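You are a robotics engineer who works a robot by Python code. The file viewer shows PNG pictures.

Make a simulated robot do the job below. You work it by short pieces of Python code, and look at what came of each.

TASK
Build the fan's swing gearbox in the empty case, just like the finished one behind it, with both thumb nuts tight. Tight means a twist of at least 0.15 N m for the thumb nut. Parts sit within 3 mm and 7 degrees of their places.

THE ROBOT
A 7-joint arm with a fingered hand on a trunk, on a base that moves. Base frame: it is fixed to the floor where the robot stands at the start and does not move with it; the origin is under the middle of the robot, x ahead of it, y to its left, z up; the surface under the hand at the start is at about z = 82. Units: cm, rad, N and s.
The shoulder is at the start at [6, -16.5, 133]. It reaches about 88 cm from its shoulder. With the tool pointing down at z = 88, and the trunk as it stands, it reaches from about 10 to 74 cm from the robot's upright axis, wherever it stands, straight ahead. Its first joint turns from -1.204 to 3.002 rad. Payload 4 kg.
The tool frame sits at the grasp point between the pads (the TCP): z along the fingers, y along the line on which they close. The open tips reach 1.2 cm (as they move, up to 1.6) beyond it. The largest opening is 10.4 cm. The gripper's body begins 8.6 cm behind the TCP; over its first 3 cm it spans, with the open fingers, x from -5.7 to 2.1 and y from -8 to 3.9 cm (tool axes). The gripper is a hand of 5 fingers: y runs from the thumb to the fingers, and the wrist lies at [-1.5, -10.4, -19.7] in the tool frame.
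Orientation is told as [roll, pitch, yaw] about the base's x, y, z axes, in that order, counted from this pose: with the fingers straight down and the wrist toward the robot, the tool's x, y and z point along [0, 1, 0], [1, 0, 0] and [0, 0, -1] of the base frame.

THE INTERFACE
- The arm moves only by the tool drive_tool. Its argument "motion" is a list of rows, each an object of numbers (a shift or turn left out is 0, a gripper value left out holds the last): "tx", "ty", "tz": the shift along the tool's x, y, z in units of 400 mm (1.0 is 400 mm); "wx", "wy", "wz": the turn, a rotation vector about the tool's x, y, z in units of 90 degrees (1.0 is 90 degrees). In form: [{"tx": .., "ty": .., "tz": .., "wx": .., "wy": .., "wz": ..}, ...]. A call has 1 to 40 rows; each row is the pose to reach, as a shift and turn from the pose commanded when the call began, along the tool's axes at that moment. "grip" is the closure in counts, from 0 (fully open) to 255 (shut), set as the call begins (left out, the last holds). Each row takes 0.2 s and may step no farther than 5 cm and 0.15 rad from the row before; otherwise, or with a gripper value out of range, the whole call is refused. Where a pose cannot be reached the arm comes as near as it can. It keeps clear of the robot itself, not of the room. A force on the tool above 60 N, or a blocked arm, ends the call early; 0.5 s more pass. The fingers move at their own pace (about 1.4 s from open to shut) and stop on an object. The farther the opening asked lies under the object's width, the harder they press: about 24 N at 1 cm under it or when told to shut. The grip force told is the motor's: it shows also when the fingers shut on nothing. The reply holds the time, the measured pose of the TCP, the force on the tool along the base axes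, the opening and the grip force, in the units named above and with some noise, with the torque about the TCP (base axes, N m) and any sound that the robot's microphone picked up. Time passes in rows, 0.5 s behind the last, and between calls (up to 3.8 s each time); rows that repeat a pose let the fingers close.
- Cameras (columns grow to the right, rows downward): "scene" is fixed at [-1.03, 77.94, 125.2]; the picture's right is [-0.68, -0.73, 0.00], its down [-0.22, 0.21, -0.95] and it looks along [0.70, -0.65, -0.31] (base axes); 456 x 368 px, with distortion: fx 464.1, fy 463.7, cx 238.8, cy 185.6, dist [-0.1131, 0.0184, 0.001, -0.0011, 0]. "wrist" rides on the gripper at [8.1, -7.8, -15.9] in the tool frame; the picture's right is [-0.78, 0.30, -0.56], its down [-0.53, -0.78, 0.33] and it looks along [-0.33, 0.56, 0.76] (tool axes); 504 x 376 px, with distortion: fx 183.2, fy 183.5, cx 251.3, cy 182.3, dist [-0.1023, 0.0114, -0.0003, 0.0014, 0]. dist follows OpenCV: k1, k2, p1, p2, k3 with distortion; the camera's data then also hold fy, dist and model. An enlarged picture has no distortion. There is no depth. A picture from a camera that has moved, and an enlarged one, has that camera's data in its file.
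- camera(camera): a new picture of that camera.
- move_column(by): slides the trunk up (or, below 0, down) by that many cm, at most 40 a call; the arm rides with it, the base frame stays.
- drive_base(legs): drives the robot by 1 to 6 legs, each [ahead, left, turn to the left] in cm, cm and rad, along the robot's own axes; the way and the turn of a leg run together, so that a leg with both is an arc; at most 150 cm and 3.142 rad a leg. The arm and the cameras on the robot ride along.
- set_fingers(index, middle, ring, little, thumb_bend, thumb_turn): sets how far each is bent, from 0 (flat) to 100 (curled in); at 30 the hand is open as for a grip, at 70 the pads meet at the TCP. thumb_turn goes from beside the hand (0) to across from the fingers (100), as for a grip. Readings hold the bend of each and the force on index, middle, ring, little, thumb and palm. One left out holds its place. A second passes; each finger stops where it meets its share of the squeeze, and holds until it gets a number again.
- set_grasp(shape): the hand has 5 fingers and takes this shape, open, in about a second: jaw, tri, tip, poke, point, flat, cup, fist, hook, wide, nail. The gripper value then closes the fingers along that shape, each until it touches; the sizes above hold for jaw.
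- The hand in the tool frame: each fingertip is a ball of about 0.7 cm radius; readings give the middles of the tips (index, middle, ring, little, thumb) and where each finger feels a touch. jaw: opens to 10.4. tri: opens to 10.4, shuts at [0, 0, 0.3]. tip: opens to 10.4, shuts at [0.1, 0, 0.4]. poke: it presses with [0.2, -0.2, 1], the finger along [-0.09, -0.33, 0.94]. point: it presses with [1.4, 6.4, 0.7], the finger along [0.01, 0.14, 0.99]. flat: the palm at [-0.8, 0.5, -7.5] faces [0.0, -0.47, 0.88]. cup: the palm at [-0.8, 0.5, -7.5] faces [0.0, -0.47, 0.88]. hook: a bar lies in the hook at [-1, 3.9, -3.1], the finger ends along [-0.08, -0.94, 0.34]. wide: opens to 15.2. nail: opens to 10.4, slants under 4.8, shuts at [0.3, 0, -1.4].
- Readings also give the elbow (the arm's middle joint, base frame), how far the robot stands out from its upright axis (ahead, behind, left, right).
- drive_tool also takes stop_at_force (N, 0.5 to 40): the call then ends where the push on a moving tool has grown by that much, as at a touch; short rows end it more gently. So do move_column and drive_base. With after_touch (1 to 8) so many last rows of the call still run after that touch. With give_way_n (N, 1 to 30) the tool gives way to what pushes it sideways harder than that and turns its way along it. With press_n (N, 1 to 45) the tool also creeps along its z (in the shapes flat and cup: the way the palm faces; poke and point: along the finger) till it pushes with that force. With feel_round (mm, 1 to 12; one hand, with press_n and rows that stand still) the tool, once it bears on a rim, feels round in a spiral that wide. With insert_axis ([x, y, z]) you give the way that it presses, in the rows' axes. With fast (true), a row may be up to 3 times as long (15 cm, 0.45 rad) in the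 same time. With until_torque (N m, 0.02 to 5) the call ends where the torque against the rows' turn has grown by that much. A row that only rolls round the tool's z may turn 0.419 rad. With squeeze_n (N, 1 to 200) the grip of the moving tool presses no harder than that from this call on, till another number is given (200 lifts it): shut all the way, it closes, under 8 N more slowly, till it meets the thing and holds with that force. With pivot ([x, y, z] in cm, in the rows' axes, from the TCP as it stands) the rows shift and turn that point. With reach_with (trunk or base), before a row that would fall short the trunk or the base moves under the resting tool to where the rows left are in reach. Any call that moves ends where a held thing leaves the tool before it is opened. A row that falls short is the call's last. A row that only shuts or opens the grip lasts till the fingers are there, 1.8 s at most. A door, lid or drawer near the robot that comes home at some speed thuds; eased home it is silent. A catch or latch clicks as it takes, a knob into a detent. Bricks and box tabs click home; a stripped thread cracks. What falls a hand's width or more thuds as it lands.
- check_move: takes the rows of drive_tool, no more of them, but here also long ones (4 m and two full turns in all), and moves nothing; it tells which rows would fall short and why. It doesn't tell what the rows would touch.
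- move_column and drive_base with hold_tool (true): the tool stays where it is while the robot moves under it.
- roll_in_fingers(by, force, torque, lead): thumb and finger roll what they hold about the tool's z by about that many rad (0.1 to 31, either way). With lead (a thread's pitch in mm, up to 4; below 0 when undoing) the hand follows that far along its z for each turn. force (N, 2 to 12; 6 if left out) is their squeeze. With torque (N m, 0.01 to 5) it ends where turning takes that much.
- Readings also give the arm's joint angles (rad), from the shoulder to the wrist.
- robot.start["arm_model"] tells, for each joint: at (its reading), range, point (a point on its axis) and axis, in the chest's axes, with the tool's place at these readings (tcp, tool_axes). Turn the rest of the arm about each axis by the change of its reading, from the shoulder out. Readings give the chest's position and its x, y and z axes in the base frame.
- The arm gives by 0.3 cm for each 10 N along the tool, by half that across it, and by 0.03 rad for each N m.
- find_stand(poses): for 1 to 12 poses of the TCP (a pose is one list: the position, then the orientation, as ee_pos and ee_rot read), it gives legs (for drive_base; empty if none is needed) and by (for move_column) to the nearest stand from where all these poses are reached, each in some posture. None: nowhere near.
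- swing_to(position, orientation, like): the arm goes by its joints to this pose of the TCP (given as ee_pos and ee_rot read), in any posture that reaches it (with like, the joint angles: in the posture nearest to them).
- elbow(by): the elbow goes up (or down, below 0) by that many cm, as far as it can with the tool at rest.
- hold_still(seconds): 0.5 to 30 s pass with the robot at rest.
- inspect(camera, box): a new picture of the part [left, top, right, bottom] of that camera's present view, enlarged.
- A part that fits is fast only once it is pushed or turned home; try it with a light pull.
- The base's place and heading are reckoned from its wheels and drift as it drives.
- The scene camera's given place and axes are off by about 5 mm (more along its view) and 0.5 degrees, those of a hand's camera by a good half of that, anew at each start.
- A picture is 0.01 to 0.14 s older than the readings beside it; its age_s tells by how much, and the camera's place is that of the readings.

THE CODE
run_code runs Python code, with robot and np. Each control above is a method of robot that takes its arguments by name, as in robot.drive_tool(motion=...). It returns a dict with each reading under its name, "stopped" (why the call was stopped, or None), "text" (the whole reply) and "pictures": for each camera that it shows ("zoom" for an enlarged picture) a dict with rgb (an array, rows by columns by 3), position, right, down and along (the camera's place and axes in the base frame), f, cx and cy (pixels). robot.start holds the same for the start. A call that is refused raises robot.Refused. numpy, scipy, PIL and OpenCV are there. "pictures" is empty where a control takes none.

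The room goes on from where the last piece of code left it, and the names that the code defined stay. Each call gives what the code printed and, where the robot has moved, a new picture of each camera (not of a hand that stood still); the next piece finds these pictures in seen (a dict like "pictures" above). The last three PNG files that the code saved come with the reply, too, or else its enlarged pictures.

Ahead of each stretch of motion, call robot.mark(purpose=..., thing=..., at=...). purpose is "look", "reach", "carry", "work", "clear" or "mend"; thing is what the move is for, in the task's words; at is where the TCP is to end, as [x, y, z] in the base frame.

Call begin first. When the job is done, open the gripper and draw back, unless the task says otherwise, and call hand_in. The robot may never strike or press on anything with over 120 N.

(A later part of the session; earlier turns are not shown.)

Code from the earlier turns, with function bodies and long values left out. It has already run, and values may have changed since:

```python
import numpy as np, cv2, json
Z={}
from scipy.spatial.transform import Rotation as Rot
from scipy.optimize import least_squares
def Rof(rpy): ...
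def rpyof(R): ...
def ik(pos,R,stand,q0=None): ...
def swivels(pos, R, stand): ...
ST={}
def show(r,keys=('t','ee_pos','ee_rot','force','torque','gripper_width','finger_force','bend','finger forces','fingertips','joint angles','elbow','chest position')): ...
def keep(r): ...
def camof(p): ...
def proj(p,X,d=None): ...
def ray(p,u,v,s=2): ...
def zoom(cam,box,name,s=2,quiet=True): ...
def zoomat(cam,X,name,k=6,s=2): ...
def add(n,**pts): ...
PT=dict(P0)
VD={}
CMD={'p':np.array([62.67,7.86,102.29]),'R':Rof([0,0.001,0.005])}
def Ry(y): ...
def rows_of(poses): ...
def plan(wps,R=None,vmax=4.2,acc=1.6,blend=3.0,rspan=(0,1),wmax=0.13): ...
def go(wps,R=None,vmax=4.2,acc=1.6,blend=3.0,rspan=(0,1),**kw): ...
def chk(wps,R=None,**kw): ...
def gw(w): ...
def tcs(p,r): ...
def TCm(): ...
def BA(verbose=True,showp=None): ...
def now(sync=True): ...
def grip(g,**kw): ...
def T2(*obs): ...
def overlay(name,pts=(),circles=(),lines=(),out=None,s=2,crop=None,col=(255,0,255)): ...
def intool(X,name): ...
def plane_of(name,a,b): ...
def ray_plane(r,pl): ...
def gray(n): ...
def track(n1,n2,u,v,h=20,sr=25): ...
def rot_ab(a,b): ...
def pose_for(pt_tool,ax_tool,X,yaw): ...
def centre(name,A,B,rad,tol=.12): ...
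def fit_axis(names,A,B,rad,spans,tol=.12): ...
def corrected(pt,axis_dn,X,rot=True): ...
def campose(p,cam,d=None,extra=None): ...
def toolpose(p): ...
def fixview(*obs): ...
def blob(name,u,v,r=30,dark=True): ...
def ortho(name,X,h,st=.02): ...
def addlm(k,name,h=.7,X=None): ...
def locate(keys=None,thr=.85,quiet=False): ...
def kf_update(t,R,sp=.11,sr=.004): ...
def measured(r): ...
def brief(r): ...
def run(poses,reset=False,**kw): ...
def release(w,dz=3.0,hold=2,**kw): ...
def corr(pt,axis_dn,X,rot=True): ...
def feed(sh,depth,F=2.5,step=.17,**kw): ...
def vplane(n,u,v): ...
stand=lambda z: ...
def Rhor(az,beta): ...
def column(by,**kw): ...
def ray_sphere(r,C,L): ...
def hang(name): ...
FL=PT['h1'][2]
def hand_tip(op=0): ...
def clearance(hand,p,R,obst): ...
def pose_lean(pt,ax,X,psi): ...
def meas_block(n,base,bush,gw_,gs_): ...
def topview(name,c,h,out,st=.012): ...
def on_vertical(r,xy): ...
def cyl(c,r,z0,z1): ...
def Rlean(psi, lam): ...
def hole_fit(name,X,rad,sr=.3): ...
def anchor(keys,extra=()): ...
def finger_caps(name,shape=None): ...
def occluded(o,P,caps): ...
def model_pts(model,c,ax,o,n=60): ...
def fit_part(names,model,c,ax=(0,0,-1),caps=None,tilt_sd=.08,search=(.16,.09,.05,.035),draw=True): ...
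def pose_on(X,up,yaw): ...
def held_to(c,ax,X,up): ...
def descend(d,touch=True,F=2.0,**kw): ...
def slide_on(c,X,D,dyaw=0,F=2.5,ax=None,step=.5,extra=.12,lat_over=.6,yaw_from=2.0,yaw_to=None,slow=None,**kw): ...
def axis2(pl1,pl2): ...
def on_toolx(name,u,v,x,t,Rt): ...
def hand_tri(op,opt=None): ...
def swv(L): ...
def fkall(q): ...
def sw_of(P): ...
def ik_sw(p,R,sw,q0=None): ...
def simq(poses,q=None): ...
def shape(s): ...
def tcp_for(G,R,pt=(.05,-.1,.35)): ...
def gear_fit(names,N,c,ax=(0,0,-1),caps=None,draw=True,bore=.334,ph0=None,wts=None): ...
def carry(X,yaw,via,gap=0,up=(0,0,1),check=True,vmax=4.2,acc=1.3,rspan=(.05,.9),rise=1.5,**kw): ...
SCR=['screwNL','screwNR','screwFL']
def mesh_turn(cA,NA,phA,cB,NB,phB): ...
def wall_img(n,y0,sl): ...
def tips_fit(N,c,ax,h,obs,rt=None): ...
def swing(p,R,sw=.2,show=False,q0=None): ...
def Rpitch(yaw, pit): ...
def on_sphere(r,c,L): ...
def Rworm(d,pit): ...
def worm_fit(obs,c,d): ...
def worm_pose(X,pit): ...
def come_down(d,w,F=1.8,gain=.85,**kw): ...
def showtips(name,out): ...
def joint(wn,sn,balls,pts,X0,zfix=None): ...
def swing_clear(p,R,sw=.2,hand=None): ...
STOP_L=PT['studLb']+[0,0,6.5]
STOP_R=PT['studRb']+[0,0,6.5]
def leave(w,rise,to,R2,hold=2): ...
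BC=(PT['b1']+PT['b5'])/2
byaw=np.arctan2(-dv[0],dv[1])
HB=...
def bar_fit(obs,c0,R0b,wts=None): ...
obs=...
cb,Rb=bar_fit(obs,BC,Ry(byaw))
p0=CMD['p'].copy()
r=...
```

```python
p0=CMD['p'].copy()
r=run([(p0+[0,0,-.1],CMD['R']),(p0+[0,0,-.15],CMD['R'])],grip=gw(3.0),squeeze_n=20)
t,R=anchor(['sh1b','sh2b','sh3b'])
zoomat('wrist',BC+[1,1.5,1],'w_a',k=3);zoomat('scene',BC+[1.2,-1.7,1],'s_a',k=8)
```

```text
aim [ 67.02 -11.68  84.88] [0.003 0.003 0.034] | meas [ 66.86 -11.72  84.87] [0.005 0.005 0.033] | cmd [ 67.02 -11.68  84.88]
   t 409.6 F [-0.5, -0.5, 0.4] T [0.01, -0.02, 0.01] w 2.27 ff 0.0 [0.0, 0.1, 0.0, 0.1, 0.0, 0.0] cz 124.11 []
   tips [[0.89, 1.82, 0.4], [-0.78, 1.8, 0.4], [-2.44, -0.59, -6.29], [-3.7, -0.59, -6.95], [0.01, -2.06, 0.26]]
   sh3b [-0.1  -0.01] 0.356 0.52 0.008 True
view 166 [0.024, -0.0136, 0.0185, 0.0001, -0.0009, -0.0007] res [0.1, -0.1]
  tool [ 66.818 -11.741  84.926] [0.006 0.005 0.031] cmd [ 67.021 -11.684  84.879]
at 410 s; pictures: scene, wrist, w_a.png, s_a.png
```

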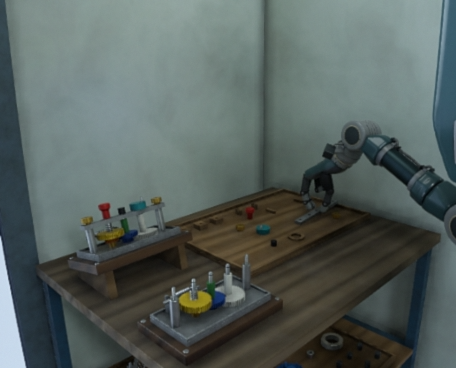

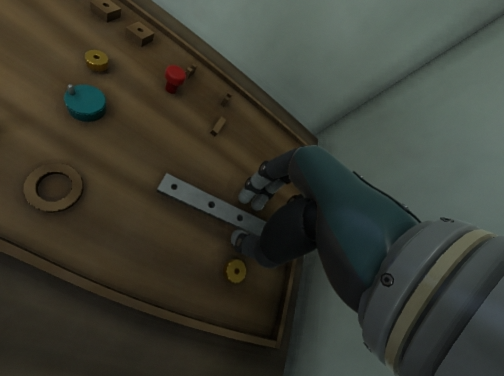

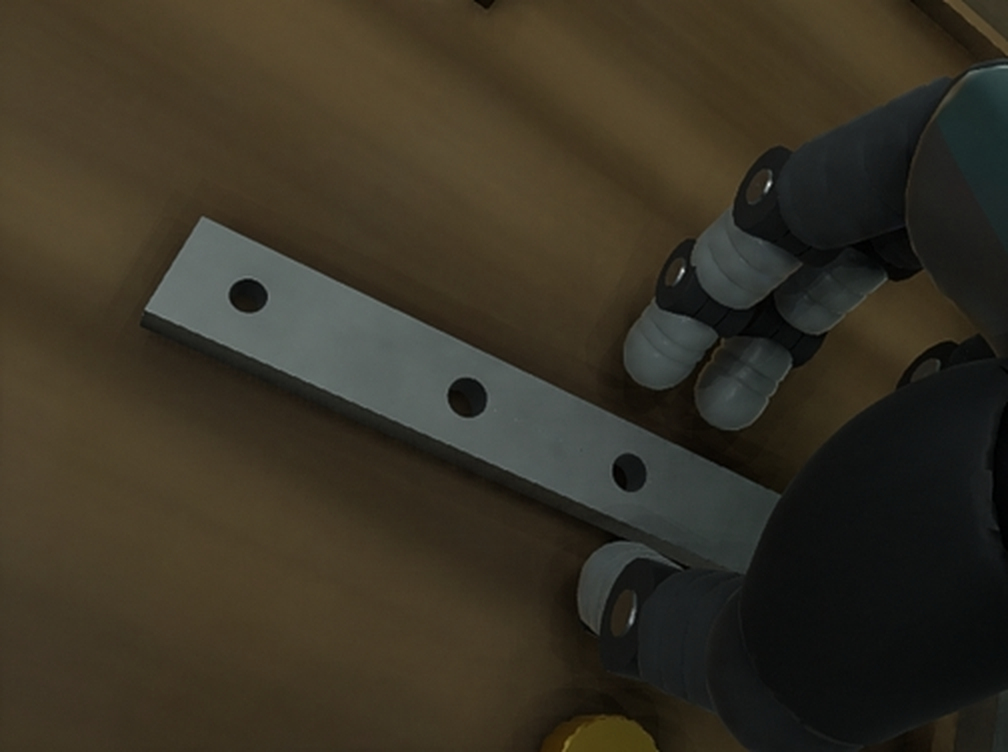

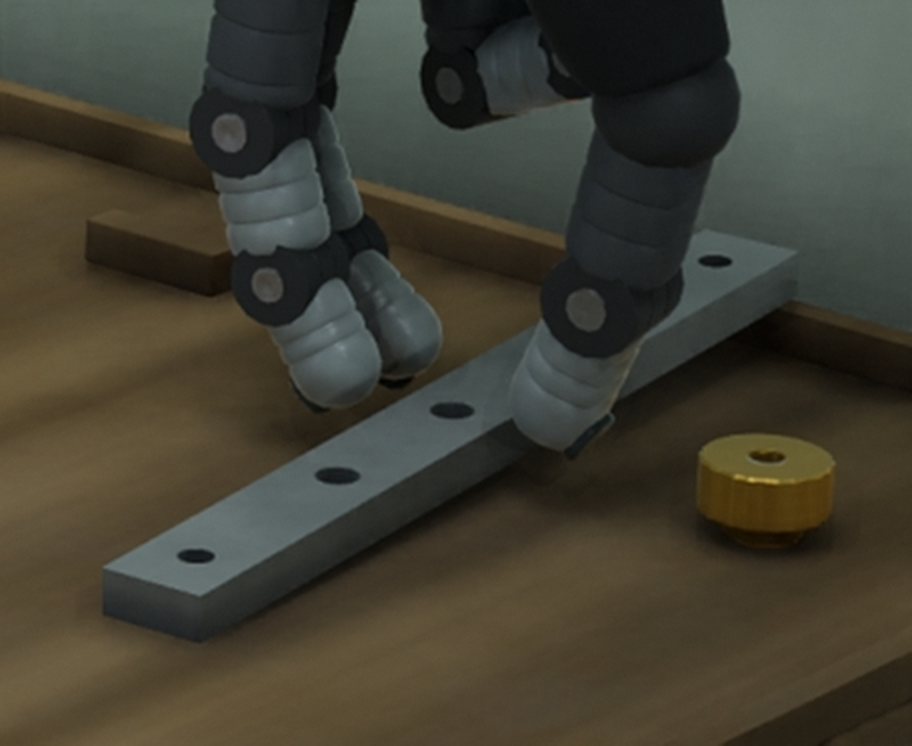

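```python
def bar_fit2(obs,c0,R0b,balls=(),wn='w_a',sn='s_a',sd=.12,extra=None):
    v=Z[wn]['view'];e0=VD.get(v,np.zeros(6)).copy();VD[v]=e0;t0,Rt0=toolpose(Z[wn]);T=np.array(ST['fingertips']);Bt=[]
    for i,w,s in balls:
        zt=(T[i][2]+{0:.41,1:.41,4:.3}[i])/2;Bt.append(Rt0.T@(ray_plane(ray(Z[wn],*w),(t0+Rt0[:,2]*zt,Rt0[:,2]))-t0))
    def pose(x): return c0+x[:3],Rot.from_rotvec(x[3:6]).as_matrix()@R0b
    def res(x):
        c,R=pose(x);VD[v]=e0+np.r_[x[6:9],0,0,0]
        o=[(2*proj(Z[n],c+R@np.array(HB[k]))-np.array([u,v_]))/1.2 for n,k,u,v_ in obs]+[x[3:6]*1.,x[6:9]/sd]
        for b,(i,w,s) in zip(Bt,balls): o.append((2*proj(Z[sn],t0+x[6:9]+Rt0@b)-s)/3)
        if extra: o.append(extra(c,R))
        return np.concatenate(o)
    f=least_squares(res,np.zeros(9),loss='soft_l1',f_scale=2);res(f.x);c,R=pose(f.x);t=t0+f.x[6:9]
    print('bar',c.round(3),rpyof(R).round(4),'tool',t.round(3),'in tool',(Rt0.T@(c-t)).round(3),Rot.from_matrix(Rt0.T@R).as_rotvec().round(4),'\n res',f.fun.round(1).tolist());return c,R,t,Rt0
obs=[('s_a','LF',104,570),('s_a','LN',200,596),('s_a','RF',709,231),('s_a','RN',799,251),('s_a','lf',103,615),('s_a','ln',200,642),('s_a','b1',195.5,556),('s_a','b2',337.5,475.5),('s_a','b3',452,410),('s_a','b5',715,261),
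 ('w_a','LF',202,216),('w_a','LN',144,310),('w_a','b1',248,295.5),('w_a','b2',467,397),('w_a','b3',629,471.5)]
cb,Rb,t,Rt=bar_fit2(obs,BC+[.7,-1.7,.4],Ry(.1),balls=[(0,(657,354),(336,363)),(4,(621,585),(565,396))])
for k in ['ln','lf','rn','rf']: print(k,(cb+Rb@np.array(HB[k])).round(2))
```

```text
bar [ 66.812 -11.7    84.067] [-0.047  0.015  0.104] tool [ 67.011 -11.663  84.895] in tool [-0.035 -0.196  0.828] [ 0.009 -0.053 -0.073] 
 res [-0.9, -1.8, -0.2, -1.0, -1.8, -0.8, 0.4, 0.1, 0.3, 0.9, -0.1, 1.2, 0.5, -0.2, 0.3, 0.1, 0.5, 0.5, 0.8, 0.4, -0.7, 1.0, 0.6, -1.1, 0.2, 0.3, -0.1, -0.2, -0.4, -0.2, -0.0, 0.0, 0.0, 1.6, 0.7, -0.3, -3.3, -1.3, 3.7, 2.6]
ln [65.   -3.04 82.87]
lf [66.76 -2.85 82.84]
rn [ 66.85 -20.62  83.69]
rf [ 68.61 -20.44  83.67]
at 410 s; pictures: none, as the robot has not moved
```

```python
Rb0=Rof([-.047,0,.104]);Rg=Rb0@Rot.from_rotvec([-.02,0,0]).as_matrix()
pg=cb-Rg@np.array([0,-.1,.04]);d=pg-t;print(d)
dR=Rg@Rt.T;Rc=dR@CMD['R']
ps=plan([CMD['p']+d*[1,1,.25],CMD['p']+d],Rc,vmax=.35,acc=.2,blend=.15,rspan=(0,.6));print(len(ps))
robot.mark(purpose='mend',thing='bridge',at=[float(v) for v in pg])
r=run(ps,stop_at_force=2);print(r['stopped'])
zoomat('wrist',cb+[0,3,0],'w_a',k=3);zoomat('scene',cb+[0,0,.5],'s_a',k=8)
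for k in ['LF','LN','b1','b2','b3']: print(k,(2*proj(Z['w_a'],cb+Rb@np.array(HB[k]))).round(1))
```

```text
[-0.1   -0.025 -0.786]
4
aim [ 66.92 -11.71  84.09] [-0.05  -0.021  0.107] | meas [ 66.91 -11.74  84.15] [-0.056 -0.017  0.105] | cmd [ 66.92 -11.71  84.09]
   t 410.7 F [-0.5, -1.0, 0.9] T [-0.02, 0.01, 0.04] w 3.11 ff 0.0 [0.1, 0.1, 0.1, 0.0, 0.0, 0.0] cz 124.11 []
   tips [[0.89, 2.2, 0.41], [-0.8, 2.2, 0.36], [-2.52, -0.75, -5.61], [-3.63, -0.89, -6.2], [0.04, -2.32, 0.36]]
None
LF [220.5 152.7]
LN [156.6 238.2]
b1 [262.  237.7]
b2 [473.6 365.4]
b3 [628.8 459.1]
at 411 s; pictures: scene, wrist, w_a.png, s_a.png
```

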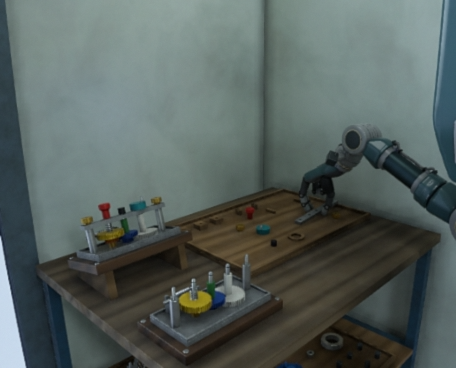

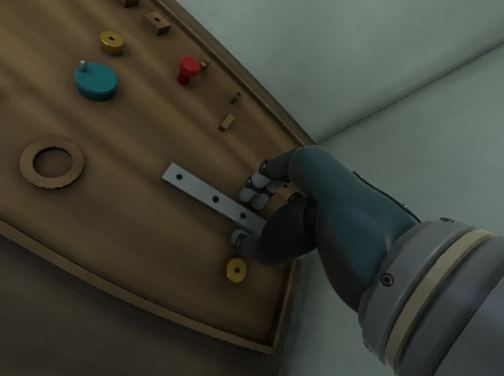

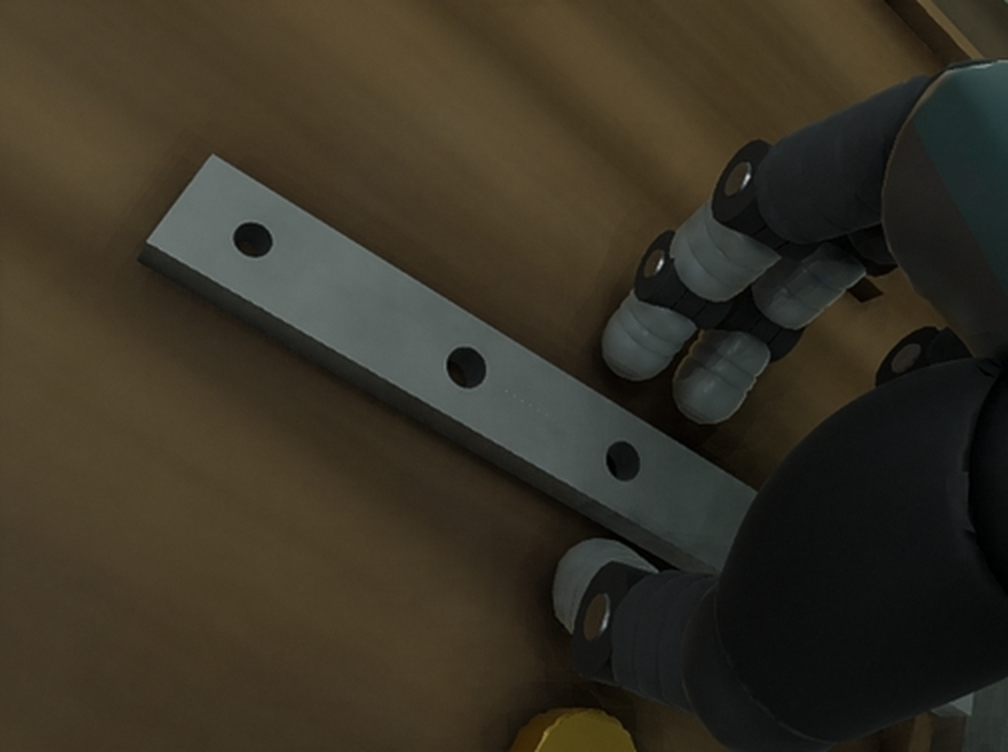

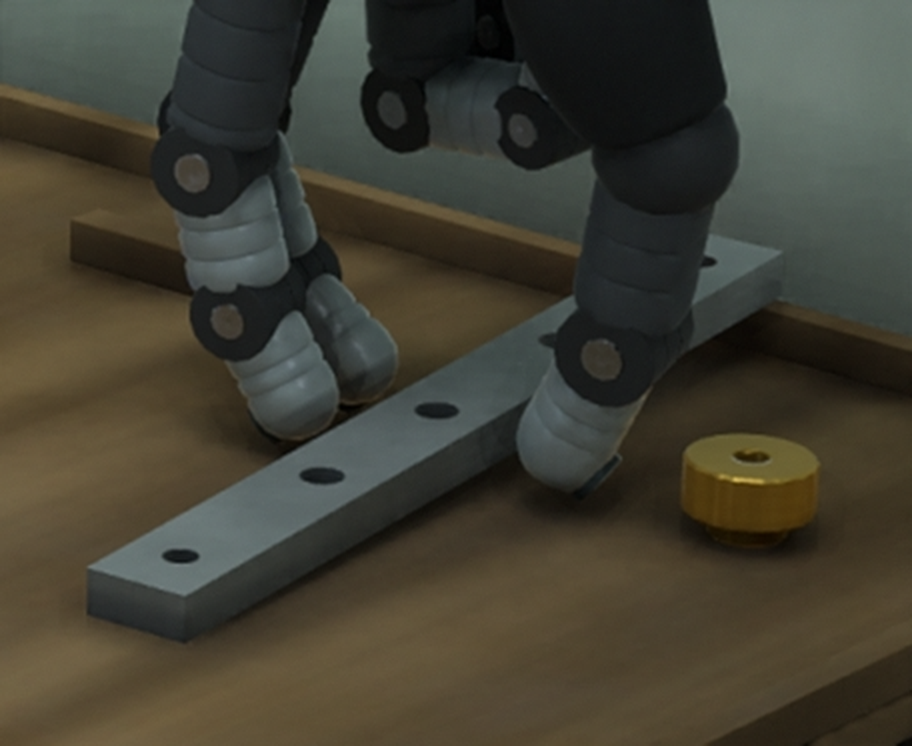

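```python
r=run([(CMD['p']+[0,0,-.07],CMD['R'])]*2,grip=255,squeeze_n=7.8)
tc=[x for x in r['text'].split('\n') if x.startswith('touch')];print(tc)
zoomat('wrist',cb+[0,3,0],'w_a',k=3);zoomat('scene',cb+[0,0,.5],'s_a',k=8)
```

```text
aim [ 66.92 -11.71  84.02] [-0.05  -0.021  0.107] | meas [ 66.94 -11.75  84.11] [-0.054 -0.018  0.105] | cmd [ 66.92 -11.71  84.02]
   t 412.1 F [-0.5, 0.4, 2.2] T [0.03, 0.01, -0.02] w 1.25 ff 7.7 [6.3, 2.1, 0.0, 0.1, 6.9, 0.0] cz 124.11 ['touch: [[0.96, 0.79, 0.67], [-0.85, 0.66, 0.37], -, -, [0.0, -1.2, 0.23]]']
   tips [[0.99, 1.07, 0.37], [-0.97, 1.17, 0.48], [-2.36, -0.74, -5.75], [-3.69, -0.81, -6.33], [-0.02, -1.71, 0.3]]
['touch: [[0.96, 0.79, 0.67], [-0.85, 0.66, 0.37], -, -, [0.0, -1.2, 0.23]]']
at 412 s; pictures: scene, wrist, w_a.png, s_a.png
```

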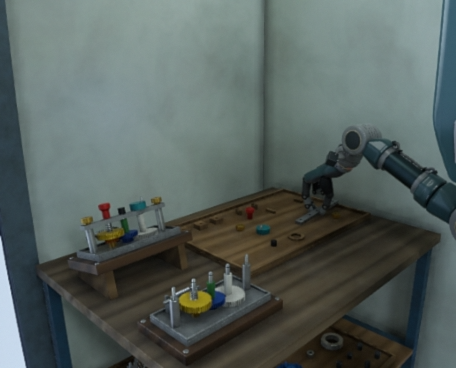

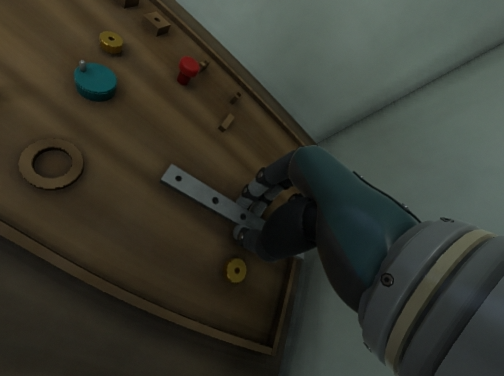

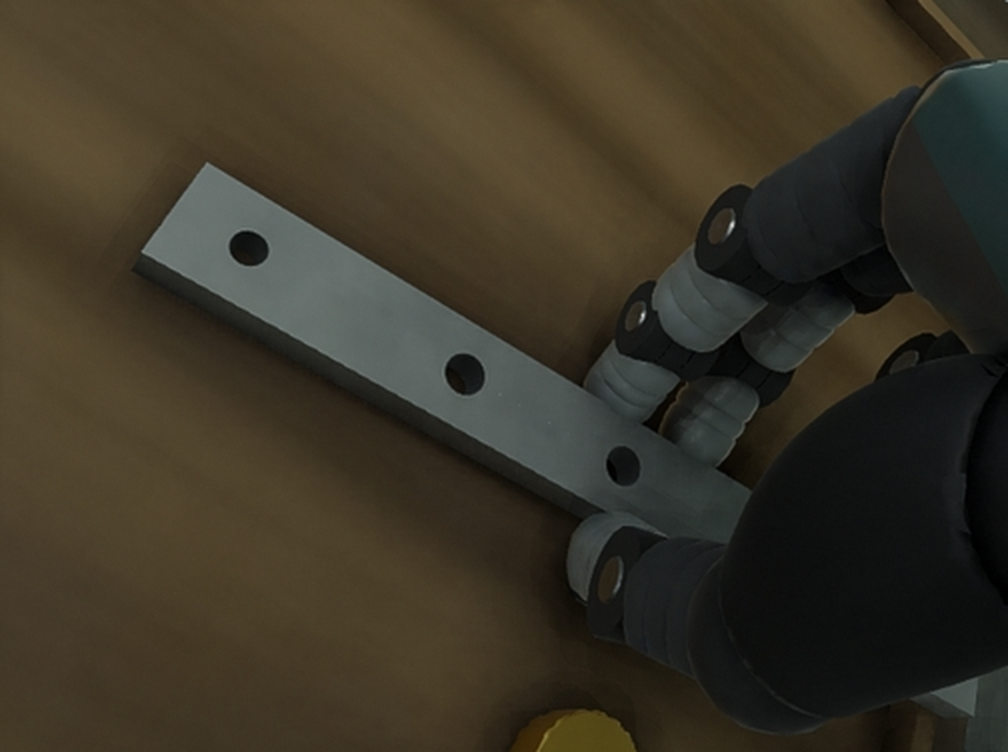

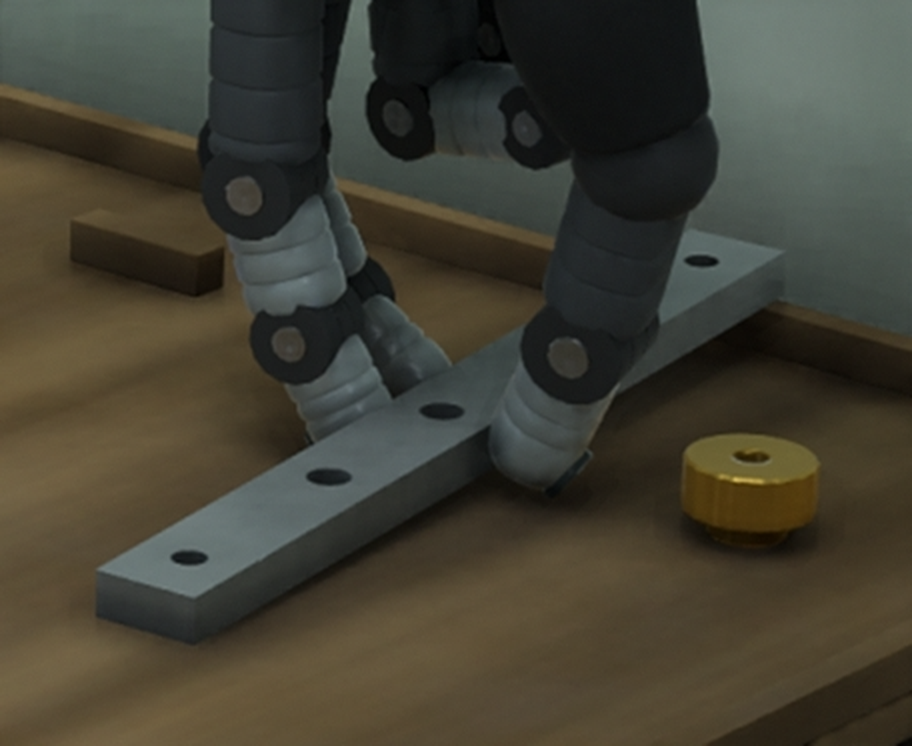

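```python
robot.mark(purpose='carry',thing='bridge',at=[49.85,36.65,89.95])
p0=CMD['p'].copy()
r=run([(p0+[0,0,z],CMD['R']) for z in (.2,.55,.95,1.2)])
zoomat('wrist',cb+[0,3,1.1],'w_a',k=3);zoomat('scene',cb+[0,0,1.5],'s_a',k=8)
```

```text
aim [ 66.92 -11.71  85.22] [-0.05  -0.021  0.107] | meas [ 66.93 -11.71  85.16] [-0.054 -0.019  0.104] | cmd [ 66.92 -11.71  85.21]
   t 413.4 F [0.3, 0.6, 0.5] T [-0.02, 0.02, -0.02] w 1.08 ff 7.7 [4.7, 3.2, 0.2, 0.1, 7.9, 0.1] cz 124.11 ['touch: [[0.84, 0.54, 0.55], [-0.93, 0.66, 0.38], -, -, [-0.03, -1.24, 0.32]]']
   tips [[0.85, 1.0, 0.53], [-0.97, 1.17, 0.48], [-2.55, -0.61, -6.41], [-3.69, -0.7, -6.99], [-0.14, -1.68, 0.34]]
at 413 s; pictures: scene, wrist, w_a.png, s_a.png
```

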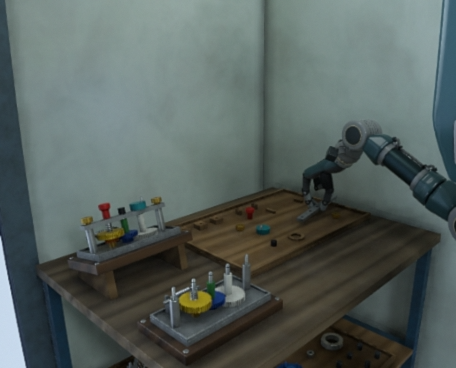

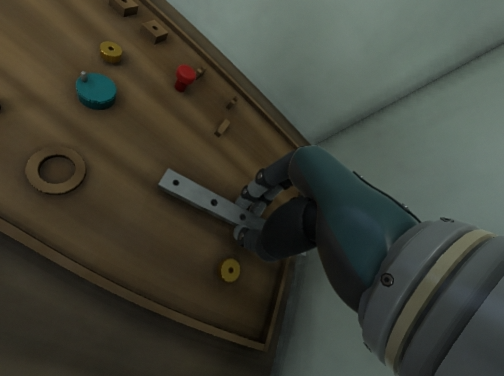

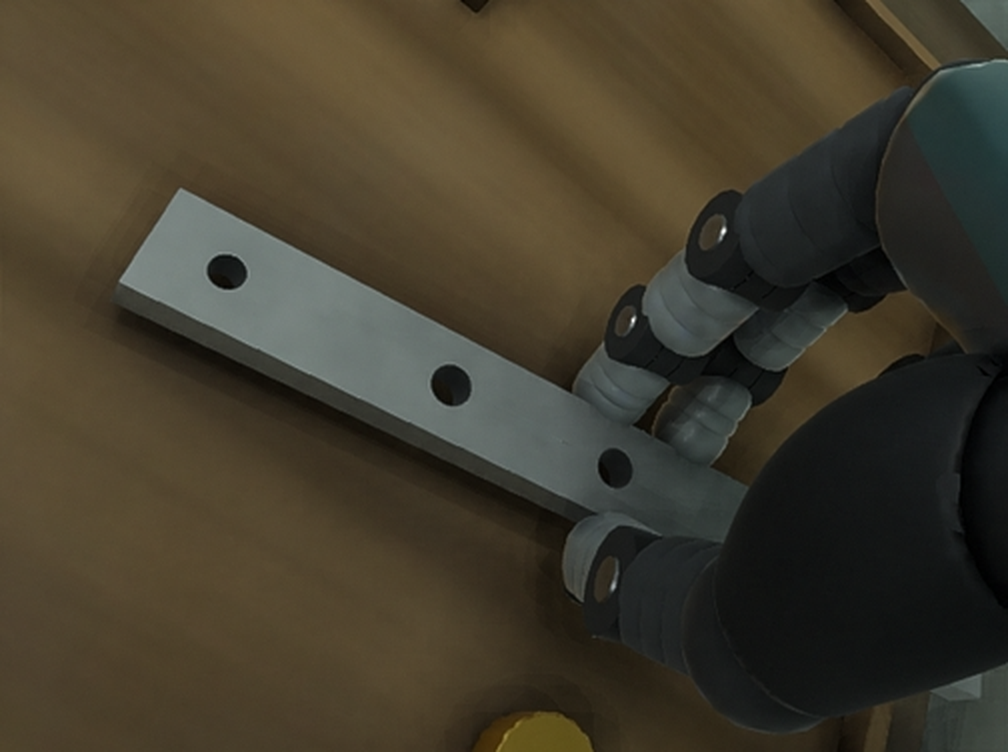

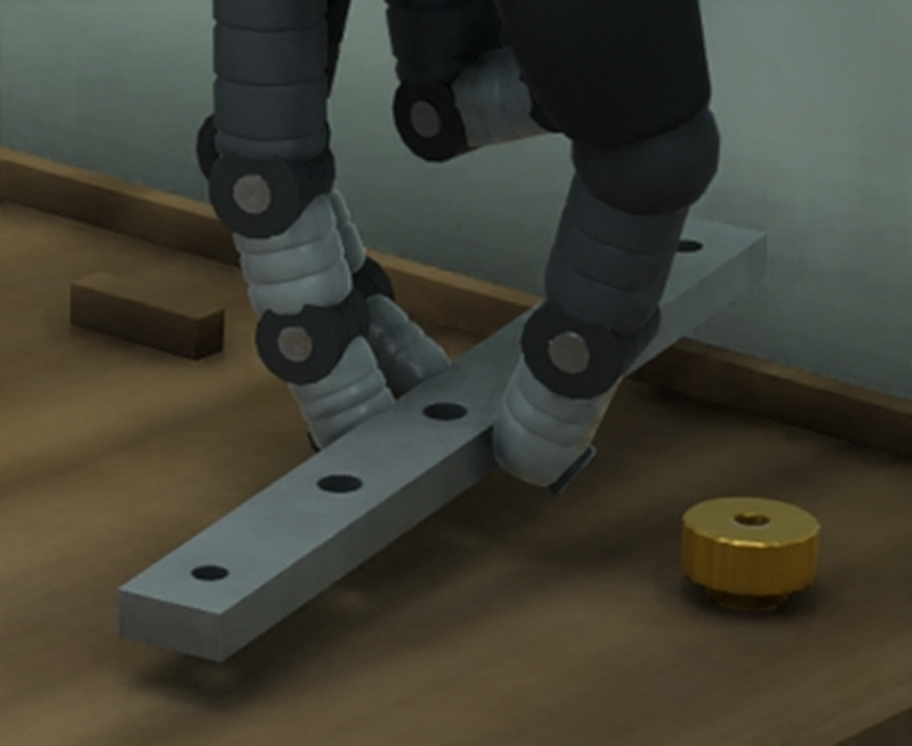

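```python
obs=[('s_a','LF',119,589),('s_a','LN',219,613),('s_a','RN',767,233),('s_a','lf',120,637),('s_a','ln',221,661),('s_a','b1',210,573),('s_a','b2',340,483.5),('s_a','b3',444.5,411),
 ('w_a','LF',180,188),('w_a','LN',118,281),('w_a','b1',227,272),('w_a','b2',451,385),('w_a','b3',615,468)]
cb,Rb,t,Rt=bar_fit2(obs,cb+[0,0,1.1],Rb0)
BARc=Rt.T@(cb-t);BARR=Rt.T@Rb
dvc=PT['studLb']-PT['studRb'];cyaw=np.arctan2(-dvc[0],dvc[1]);CC=(PT['studLb']+PT['studRb'])/2;print(cyaw,CC)
def bar_pose(top_z,off=(0,0)):
    R=Ry(cyaw)@BARR.T;return np.r_[CC[:2]+off,top_z]-R@BARc,R
pH,RH=bar_pose(FL+6.5+.8+.7);print(pH,rpyof(RH))
p0=CMD['p'].copy()
ps=plan([p0+[0,0,6],np.array([55,14,94.5]),pH+[0,0,1.6],pH],RH,vmax=3.4,acc=.8,blend=[4,6,1.4],rspan=(.1,.8))
qs=simq(ps[::2]+ps[-1:]);el=np.array([fkall(q)[0][3] for q in qs]);print(len(ps),el[:,1].min(),el[:,2].min(),el[-1],qs[-1].round(2))
print(robot.check_move(motion=rows_of(ps))['text'][:200])
for p,R in ps[::2]: print((p+R@(BARc+BARR@np.array([8.85,0,.8]))).round(1),end=' ')
```

```text
bar [ 66.685 -11.619  85.199] [-0.074  0.024  0.159] tool [ 66.994 -11.61   85.282] in tool [ 0.027 -0.31   0.076] [ 0.038 -0.02  -0.057] 
 res [-0.5, -0.1, 0.5, -0.1, 0.0, -0.1, -0.2, 0.1, -0.2, 0.3, 0.1, -0.4, 0.0, -0.0, 0.4, 0.5, -0.8, 0.2, 0.5, -0.1, -0.1, -0.1, 0.4, 0.1, 0.2, -0.3, -0.0, 0.0, 0.1, 1.1, 0.1, 1.1]
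0.04974865462404661 [49.644 36.62  84.584]
[49.951 36.589 92.672] [ 0.021 -0.038 -0.007]
22 -11.310926244647163 90.89377282684059 [22.312 13.973 93.904] [ 0.14 -0.4  -0.93  1.83 -0.67 -1.72  0.69]
every row is in reach
fingertips at the last pose, as now bent (base frame): [[50.9, 37.5, 92.1], [51.1, 35.7, 92.2], [49.0, 34.0, 99.0], [48.9, 32.7, 99.5], [48.2, 36.5, 92.2]]
[65.2 -3.1 84.1] [65.1 -2.9 87.1] [63.3  1.1 90.3] [60.8  7.  91.1] [58.3 12.9 92. ] [55.7 18.7 92.8] [53.7 24.8 93.3] [52.3 31.1 93.5] [51.  37.4 93.5] [49.7 43.2 93.4] [49.2 45.5 92.2]
at 413 s; pictures: scene, wrist
```

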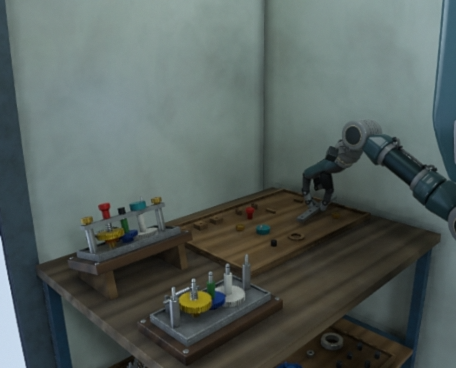

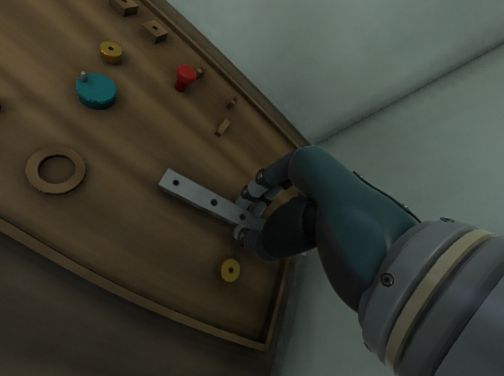

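```python
r=run(ps);print(r['stopped'],r['elbow'])
t,R=locate(SCR,thr=.8,quiet=True)
cb=t+R@BARc;Rb=R@BARR
zoomat('wrist',cb+[0,3.5,-.5],'w_a',k=3);zoomat('scene',cb+[0,0,-.8],'s_a',k=4)
for n in ['w_a','s_a']:
    print(n,{k:(2*proj(Z[n],cb+Rb@np.array(HB[k]))).round(0).tolist() for k in ['b1','b2','b3','b4','b5']})
```

```text
aim [49.95 36.59 92.67] [ 0.021 -0.038 -0.007] | meas [49.84 36.67 92.64] [ 0.016 -0.035 -0.009] | cmd [49.91 36.62 92.63]
   t 418.1 F [0.2, 0.4, -0.6] T [-0.01, 0.01, 0.03] w 1.19 ff 7.7 [4.7, 3.2, 0.0, 0.0, 7.7, 0.1] cz 124.21 ['touch: [[0.94, 0.59, 0.55], [-0.9, 0.71, 0.3], -, -, [0.0, -1.23, 0.3]]']
   tips [[0.85, 1.0, 0.53], [-0.97, 1.17, 0.48], [-2.6, -0.39, -6.64], [-3.65, -0.46, -7.07], [-0.03, -1.7, 0.29]]
None [38.67, 5.42, 98.73]
  used ['screwNL', 'screwNR', 'screwFL'] view 170 [0.0852, -0.1354, -0.0904, -0.002, -0.0021, 0.0004] res [0.2, 0.4, -0.5, -0.5, 0.5, 0.1]
  tool [49.862 36.575 92.658] [ 0.014 -0.038 -0.008]
w_a {'b1': [286.0, 247.0], 'b2': [509.0, 359.0], 'b3': [671.0, 441.0], 'b4': [830.0, 521.0], 'b5': [994.0, 604.0]}
s_a {'b1': [142.0, 472.0], 'b2': [308.0, 398.0], 'b3': [438.0, 339.0], 'b4': [575.0, 277.0], 'b5': [727.0, 209.0]}
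at 418 s; pictures: scene, wrist, w_a.png, s_a.png
```

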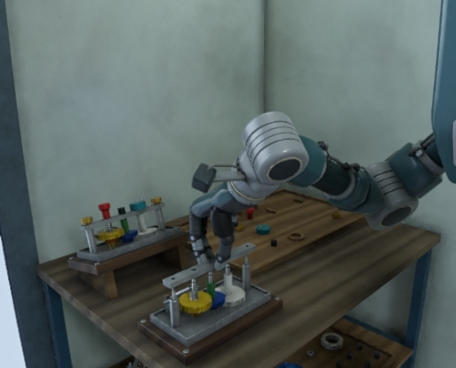

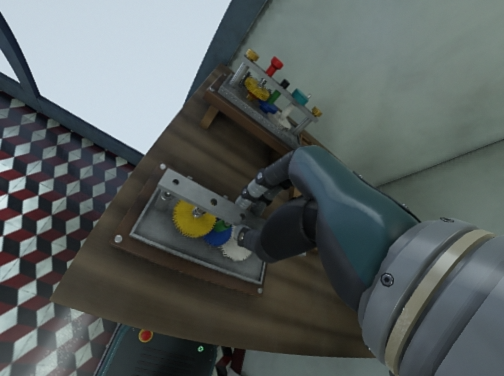

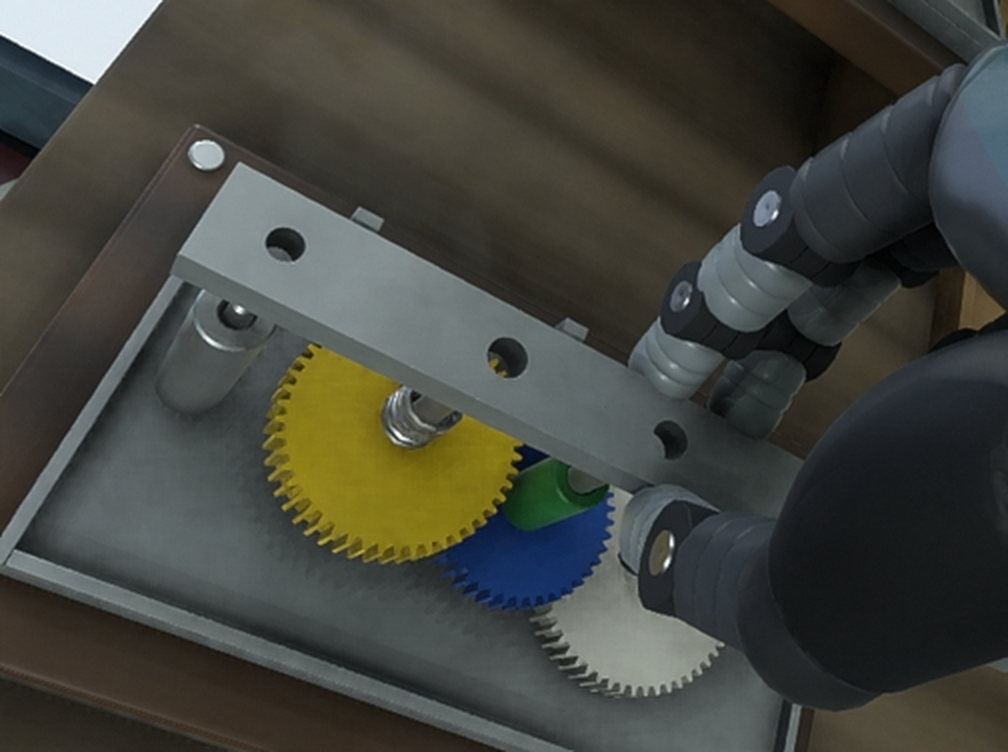

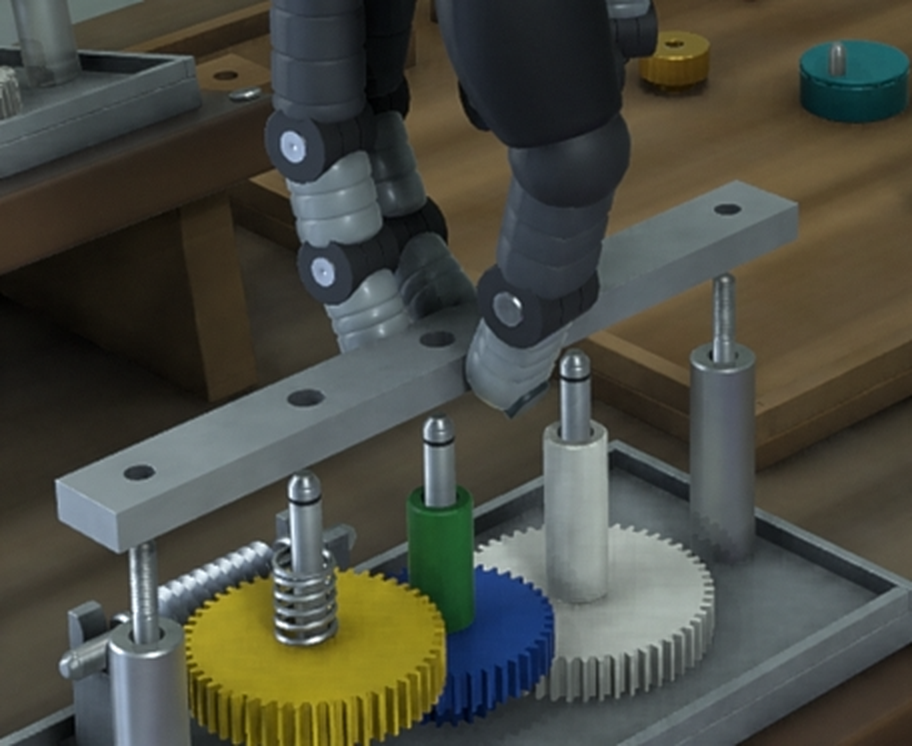

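```python
def bar_obs(cb,Rb,wk=('b1','b2','b3'),sk=('b1','b2','b3','b5')):
    obs=[]
    for cam,ks in (('wrist',wk),('scene',sk)):
        for k in ks:
            X=cb+Rb@np.array(HB[k]);n=cam[0]+'h_'+k;zoomat(cam,X,n,k=6,s=0)
            Y,rad,q,e=hole_fit(n,X,.287 if k in('b1','b5') else .356);print('  ',n,(Y-X)[:2].round(2),round(rad,3),round(q,2),round(e,3))
            if e<.025: obs.append((n,k,*(2*proj(Z[n],Y))))
    return obs
obs=bar_obs(cb,Rb)+[('s_a','LF',56,481),('s_a','LN',117,515),('s_a','RF',738,180),('s_a','RN',798,203),('s_a','lf',57,518),('s_a','ln',120,553),('s_a','rn',798,238),('w_a','LF',240,162),('w_a','LN',177,253)]
cb,Rb,t,Rt=bar_fit2(obs,cb,Rb,sd=.02)
def bar_off(cb,Rb):
    for k,X in (('b1',STOP_L),('b2',PT['h1']+[0,0,6.32]),('b3',PT['h2']+[0,0,6.32]),('b4',PT['h3']+[0,0,6.32]),('b5',STOP_R)): print(k,(cb+Rb@(np.array(HB[k])+[0,0,.8])-X).round(3))
bar_off(cb,Rb)
zoomat('scene',STOP_L+[0,-1,.5],'s_b',k=8);zoomat('scene',STOP_R+[0,1,.5],'s_c',k=8)
overlay('s_b',circles=[(STOP_L,.25),(STOP_L+[0,0,-1],.25),(cb+Rb@np.array(HB['b1']),.287),(cb+Rb@(np.array(HB['b1'])+[0,0,.8]),.287),(PT['h1']+[0,0,6.32],.15)]);overlay('s_c',circles=[(STOP_R,.25),(STOP_R+[0,0,-1],.25),(cb+Rb@np.array(HB['b5']),.287),(cb+Rb@(np.array(HB['b5'])+[0,0,.8]),.287),(PT['h3']+[0,0,6.32],.15)])
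```

```text
wh_b1 [0.04 0.04] 0.285 0.57 0.004
   wh_b2 [0.03 0.04] 0.351 0.5 0.022
   wh_b3 [0.02 0.03] 0.351 0.32 0.023
   sh_b1 [0.03 0.04] 0.278 0.6 0.006
   sh_b2 [0.01 0.04] 0.344 0.55 0.008
   sh_b3 [0.02 0.03] 0.344 0.49 0.01
   sh_b5 [ 0.   -0.01] 0.279 0.59 0.01
bar [49.558 36.631 92.575] [-0.011  0.005  0.044] tool [49.855 36.566 92.658] in tool [ 0.062 -0.3    0.072] [ 0.043 -0.023 -0.051] 
 res [0.1, 0.3, 0.1, 0.5, -0.0, 0.1, 0.4, 0.4, 0.2, -0.3, 0.8, 0.1, 0.3, -0.2, -0.1, -1.0, -1.4, -0.8, -1.2, -0.7, -0.4, 0.4, 1.4, 1.0, -1.6, 0.8, -0.3, 0.3, -1.2, -0.6, 1.1, -0.8, -0.0, 0.0, -0.0, -0.4, -0.4, -0.0]
b1 [-0.045 -0.003  0.61 ]
b2 [-0.061 -0.012  0.831]
b3 [-0.081 -0.005  0.867]
b4 [-0.106  0.008  0.904]
b5 [-0.136  0.009  0.773]
at 418 s; pictures: s_b.png, s_c.png
```

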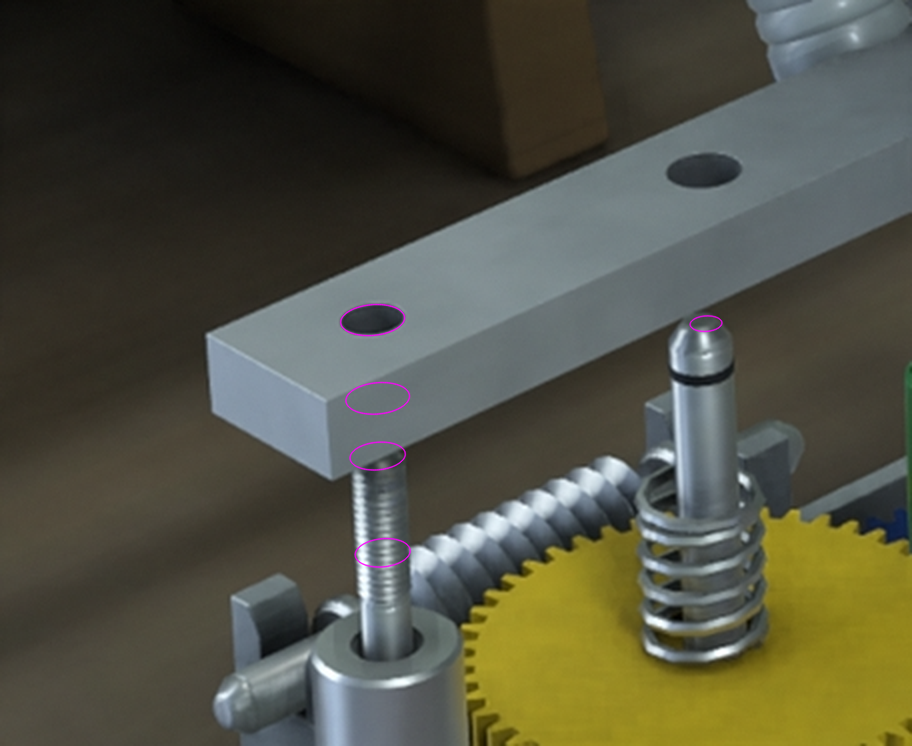

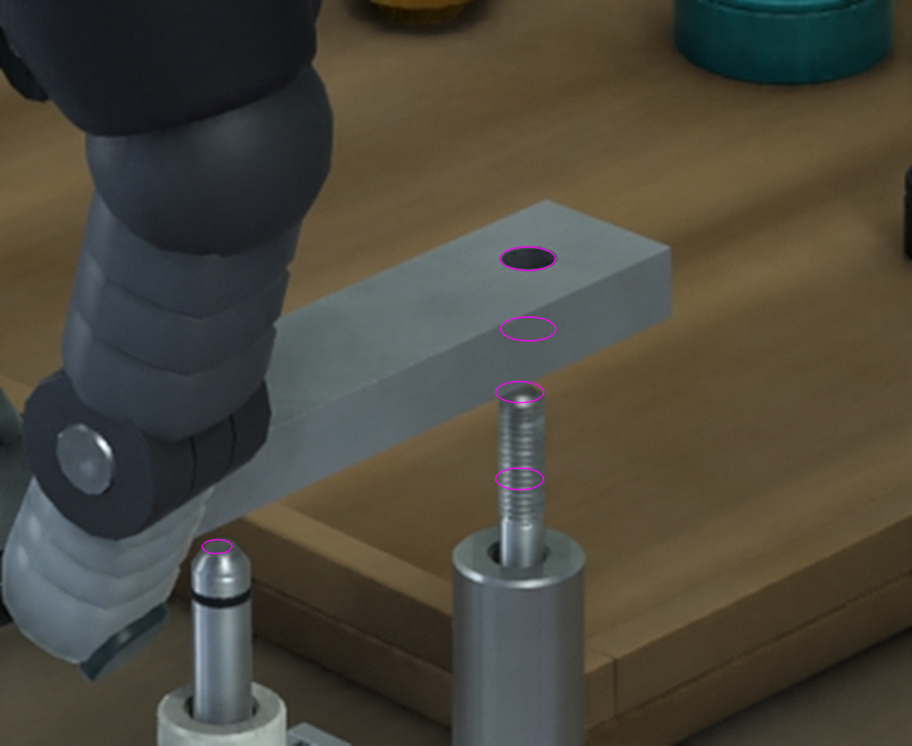

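```python
def bar_to(cb,Rb,ctar,Rtar):
    Q=Rtar@Rb.T;return np.array(ctar)+Q@(CMD['p']-cb),Q@CMD['R']
CT=CC+[-.015,0,0];RT=Ry(cyaw-.001)
p1,R1=bar_to(cb,Rb,np.r_[CT[:2],FL+6.5+.8+.2],RT)
r=run(plan([p1],R1,vmax=.3,acc=.2),stop_at_force=1.8)
t,R=locate(SCR,thr=.8,quiet=True)
BARc=np.array([.062,-.3,.072]);BARR=Rt.T@Rb
cb=t+R@BARc;Rb=R@BARR
zoomat('wrist',cb+[0,3.5,-.5],'w_a',k=3,s=0);zoomat('scene',cb+[0,0,-.8],'s_a',k=4,s=0)
obs=bar_obs(cb,Rb)
Rp=Rb.copy()
cb,Rb,t,Rt=bar_fit2(obs,cb,Rb,sd=.02,extra=lambda c,R:(Rot.from_matrix(Rp.T@R).as_rotvec()[:1])/.005);bar_off(cb,Rb)
def bar_pics():
    zoomat('scene',STOP_L+[0,-1,.0],'s_b',k=8);zoomat('scene',STOP_R+[0,1,.0],'s_c',k=8)
    overlay('s_b',circles=[(STOP_L+[0,0,-1.5],.25),(cb+Rb@np.array(HB['b1']),.287),(cb+Rb@(np.array(HB['b1'])+[0,0,.8]),.287)]);overlay('s_c',circles=[(STOP_R+[0,0,-1.5],.25),(cb+Rb@np.array(HB['b5']),.287),(cb+Rb@(np.array(HB['b5'])+[0,0,.8]),.287)])
bar_pics()
```

```text
aim [49.98 36.61 92.15] [ 0.031 -0.042 -0.002] | meas [49.92 36.6  92.23] [ 0.026 -0.045  0.003] | cmd [49.98 36.61 92.15]
   t 419.3 F [0.4, 0.8, -1.8] T [-0.03, 0.01, -0.01] w 1.19 ff 7.8 [4.5, 3.3, 0.0, 0.1, 7.7, 0.1] cz 124.19 ['touch: [[0.86, 0.5, 0.49], [-0.89, 0.71, 0.35], -, -, [-0.06, -1.27, 0.31]]']
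   tips [[0.85, 1.0, 0.53], [-0.97, 1.17, 0.48], [-2.6, -0.39, -6.64], [-3.65, -0.46, -7.07], [-0.03, -1.7, 0.29]]
  used ['screwNL', 'screwNR', 'screwFL'] view 171 [0.0532, -0.0667, -0.0631, -0.0, -0.0015, -0.0013] res [-0.0, 0.2, -0.5, -0.2, 0.6, 0.0]
  tool [49.955 36.589 92.193] [ 0.026 -0.046  0.002]
   wh_b1 [-0.    0.01] 0.287 0.58 0.004
   wh_b2 [0.   0.01] 0.352 0.47 0.023
   wh_b3 [ 0. -0.] 0.35 0.32 0.028
   sh_b1 [-0.06  0.04] 0.278 0.6 0.005
   sh_b2 [-0.06  0.05] 0.349 0.56 0.004
   sh_b3 [-0.05  0.05] 0.345 0.49 0.008
   sh_b5 [-0.03  0.03] 0.275 0.59 0.008
bar [49.662 36.655 92.076] [ 0.    -0.003  0.054] tool [49.948 36.587 92.184] in tool [ 0.066 -0.29   0.096] [ 0.043 -0.025 -0.051] 
 res [0.4, 0.2, -0.6, 0.0, -0.1, 0.0, -0.3, -0.3, 0.3, -0.1, -0.1, 0.0, -0.0, -0.0, -0.0, -0.4, -0.1, -0.4, 0.0]
b1 [-0.011  0.026  0.194]
b2 [0.012 0.019 0.372]
b3 [0.026 0.027 0.372]
b4 [0.038 0.042 0.369]
b5 [0.053 0.045 0.19 ]
at 419 s; pictures: scene, wrist, s_b.png, s_c.png
```

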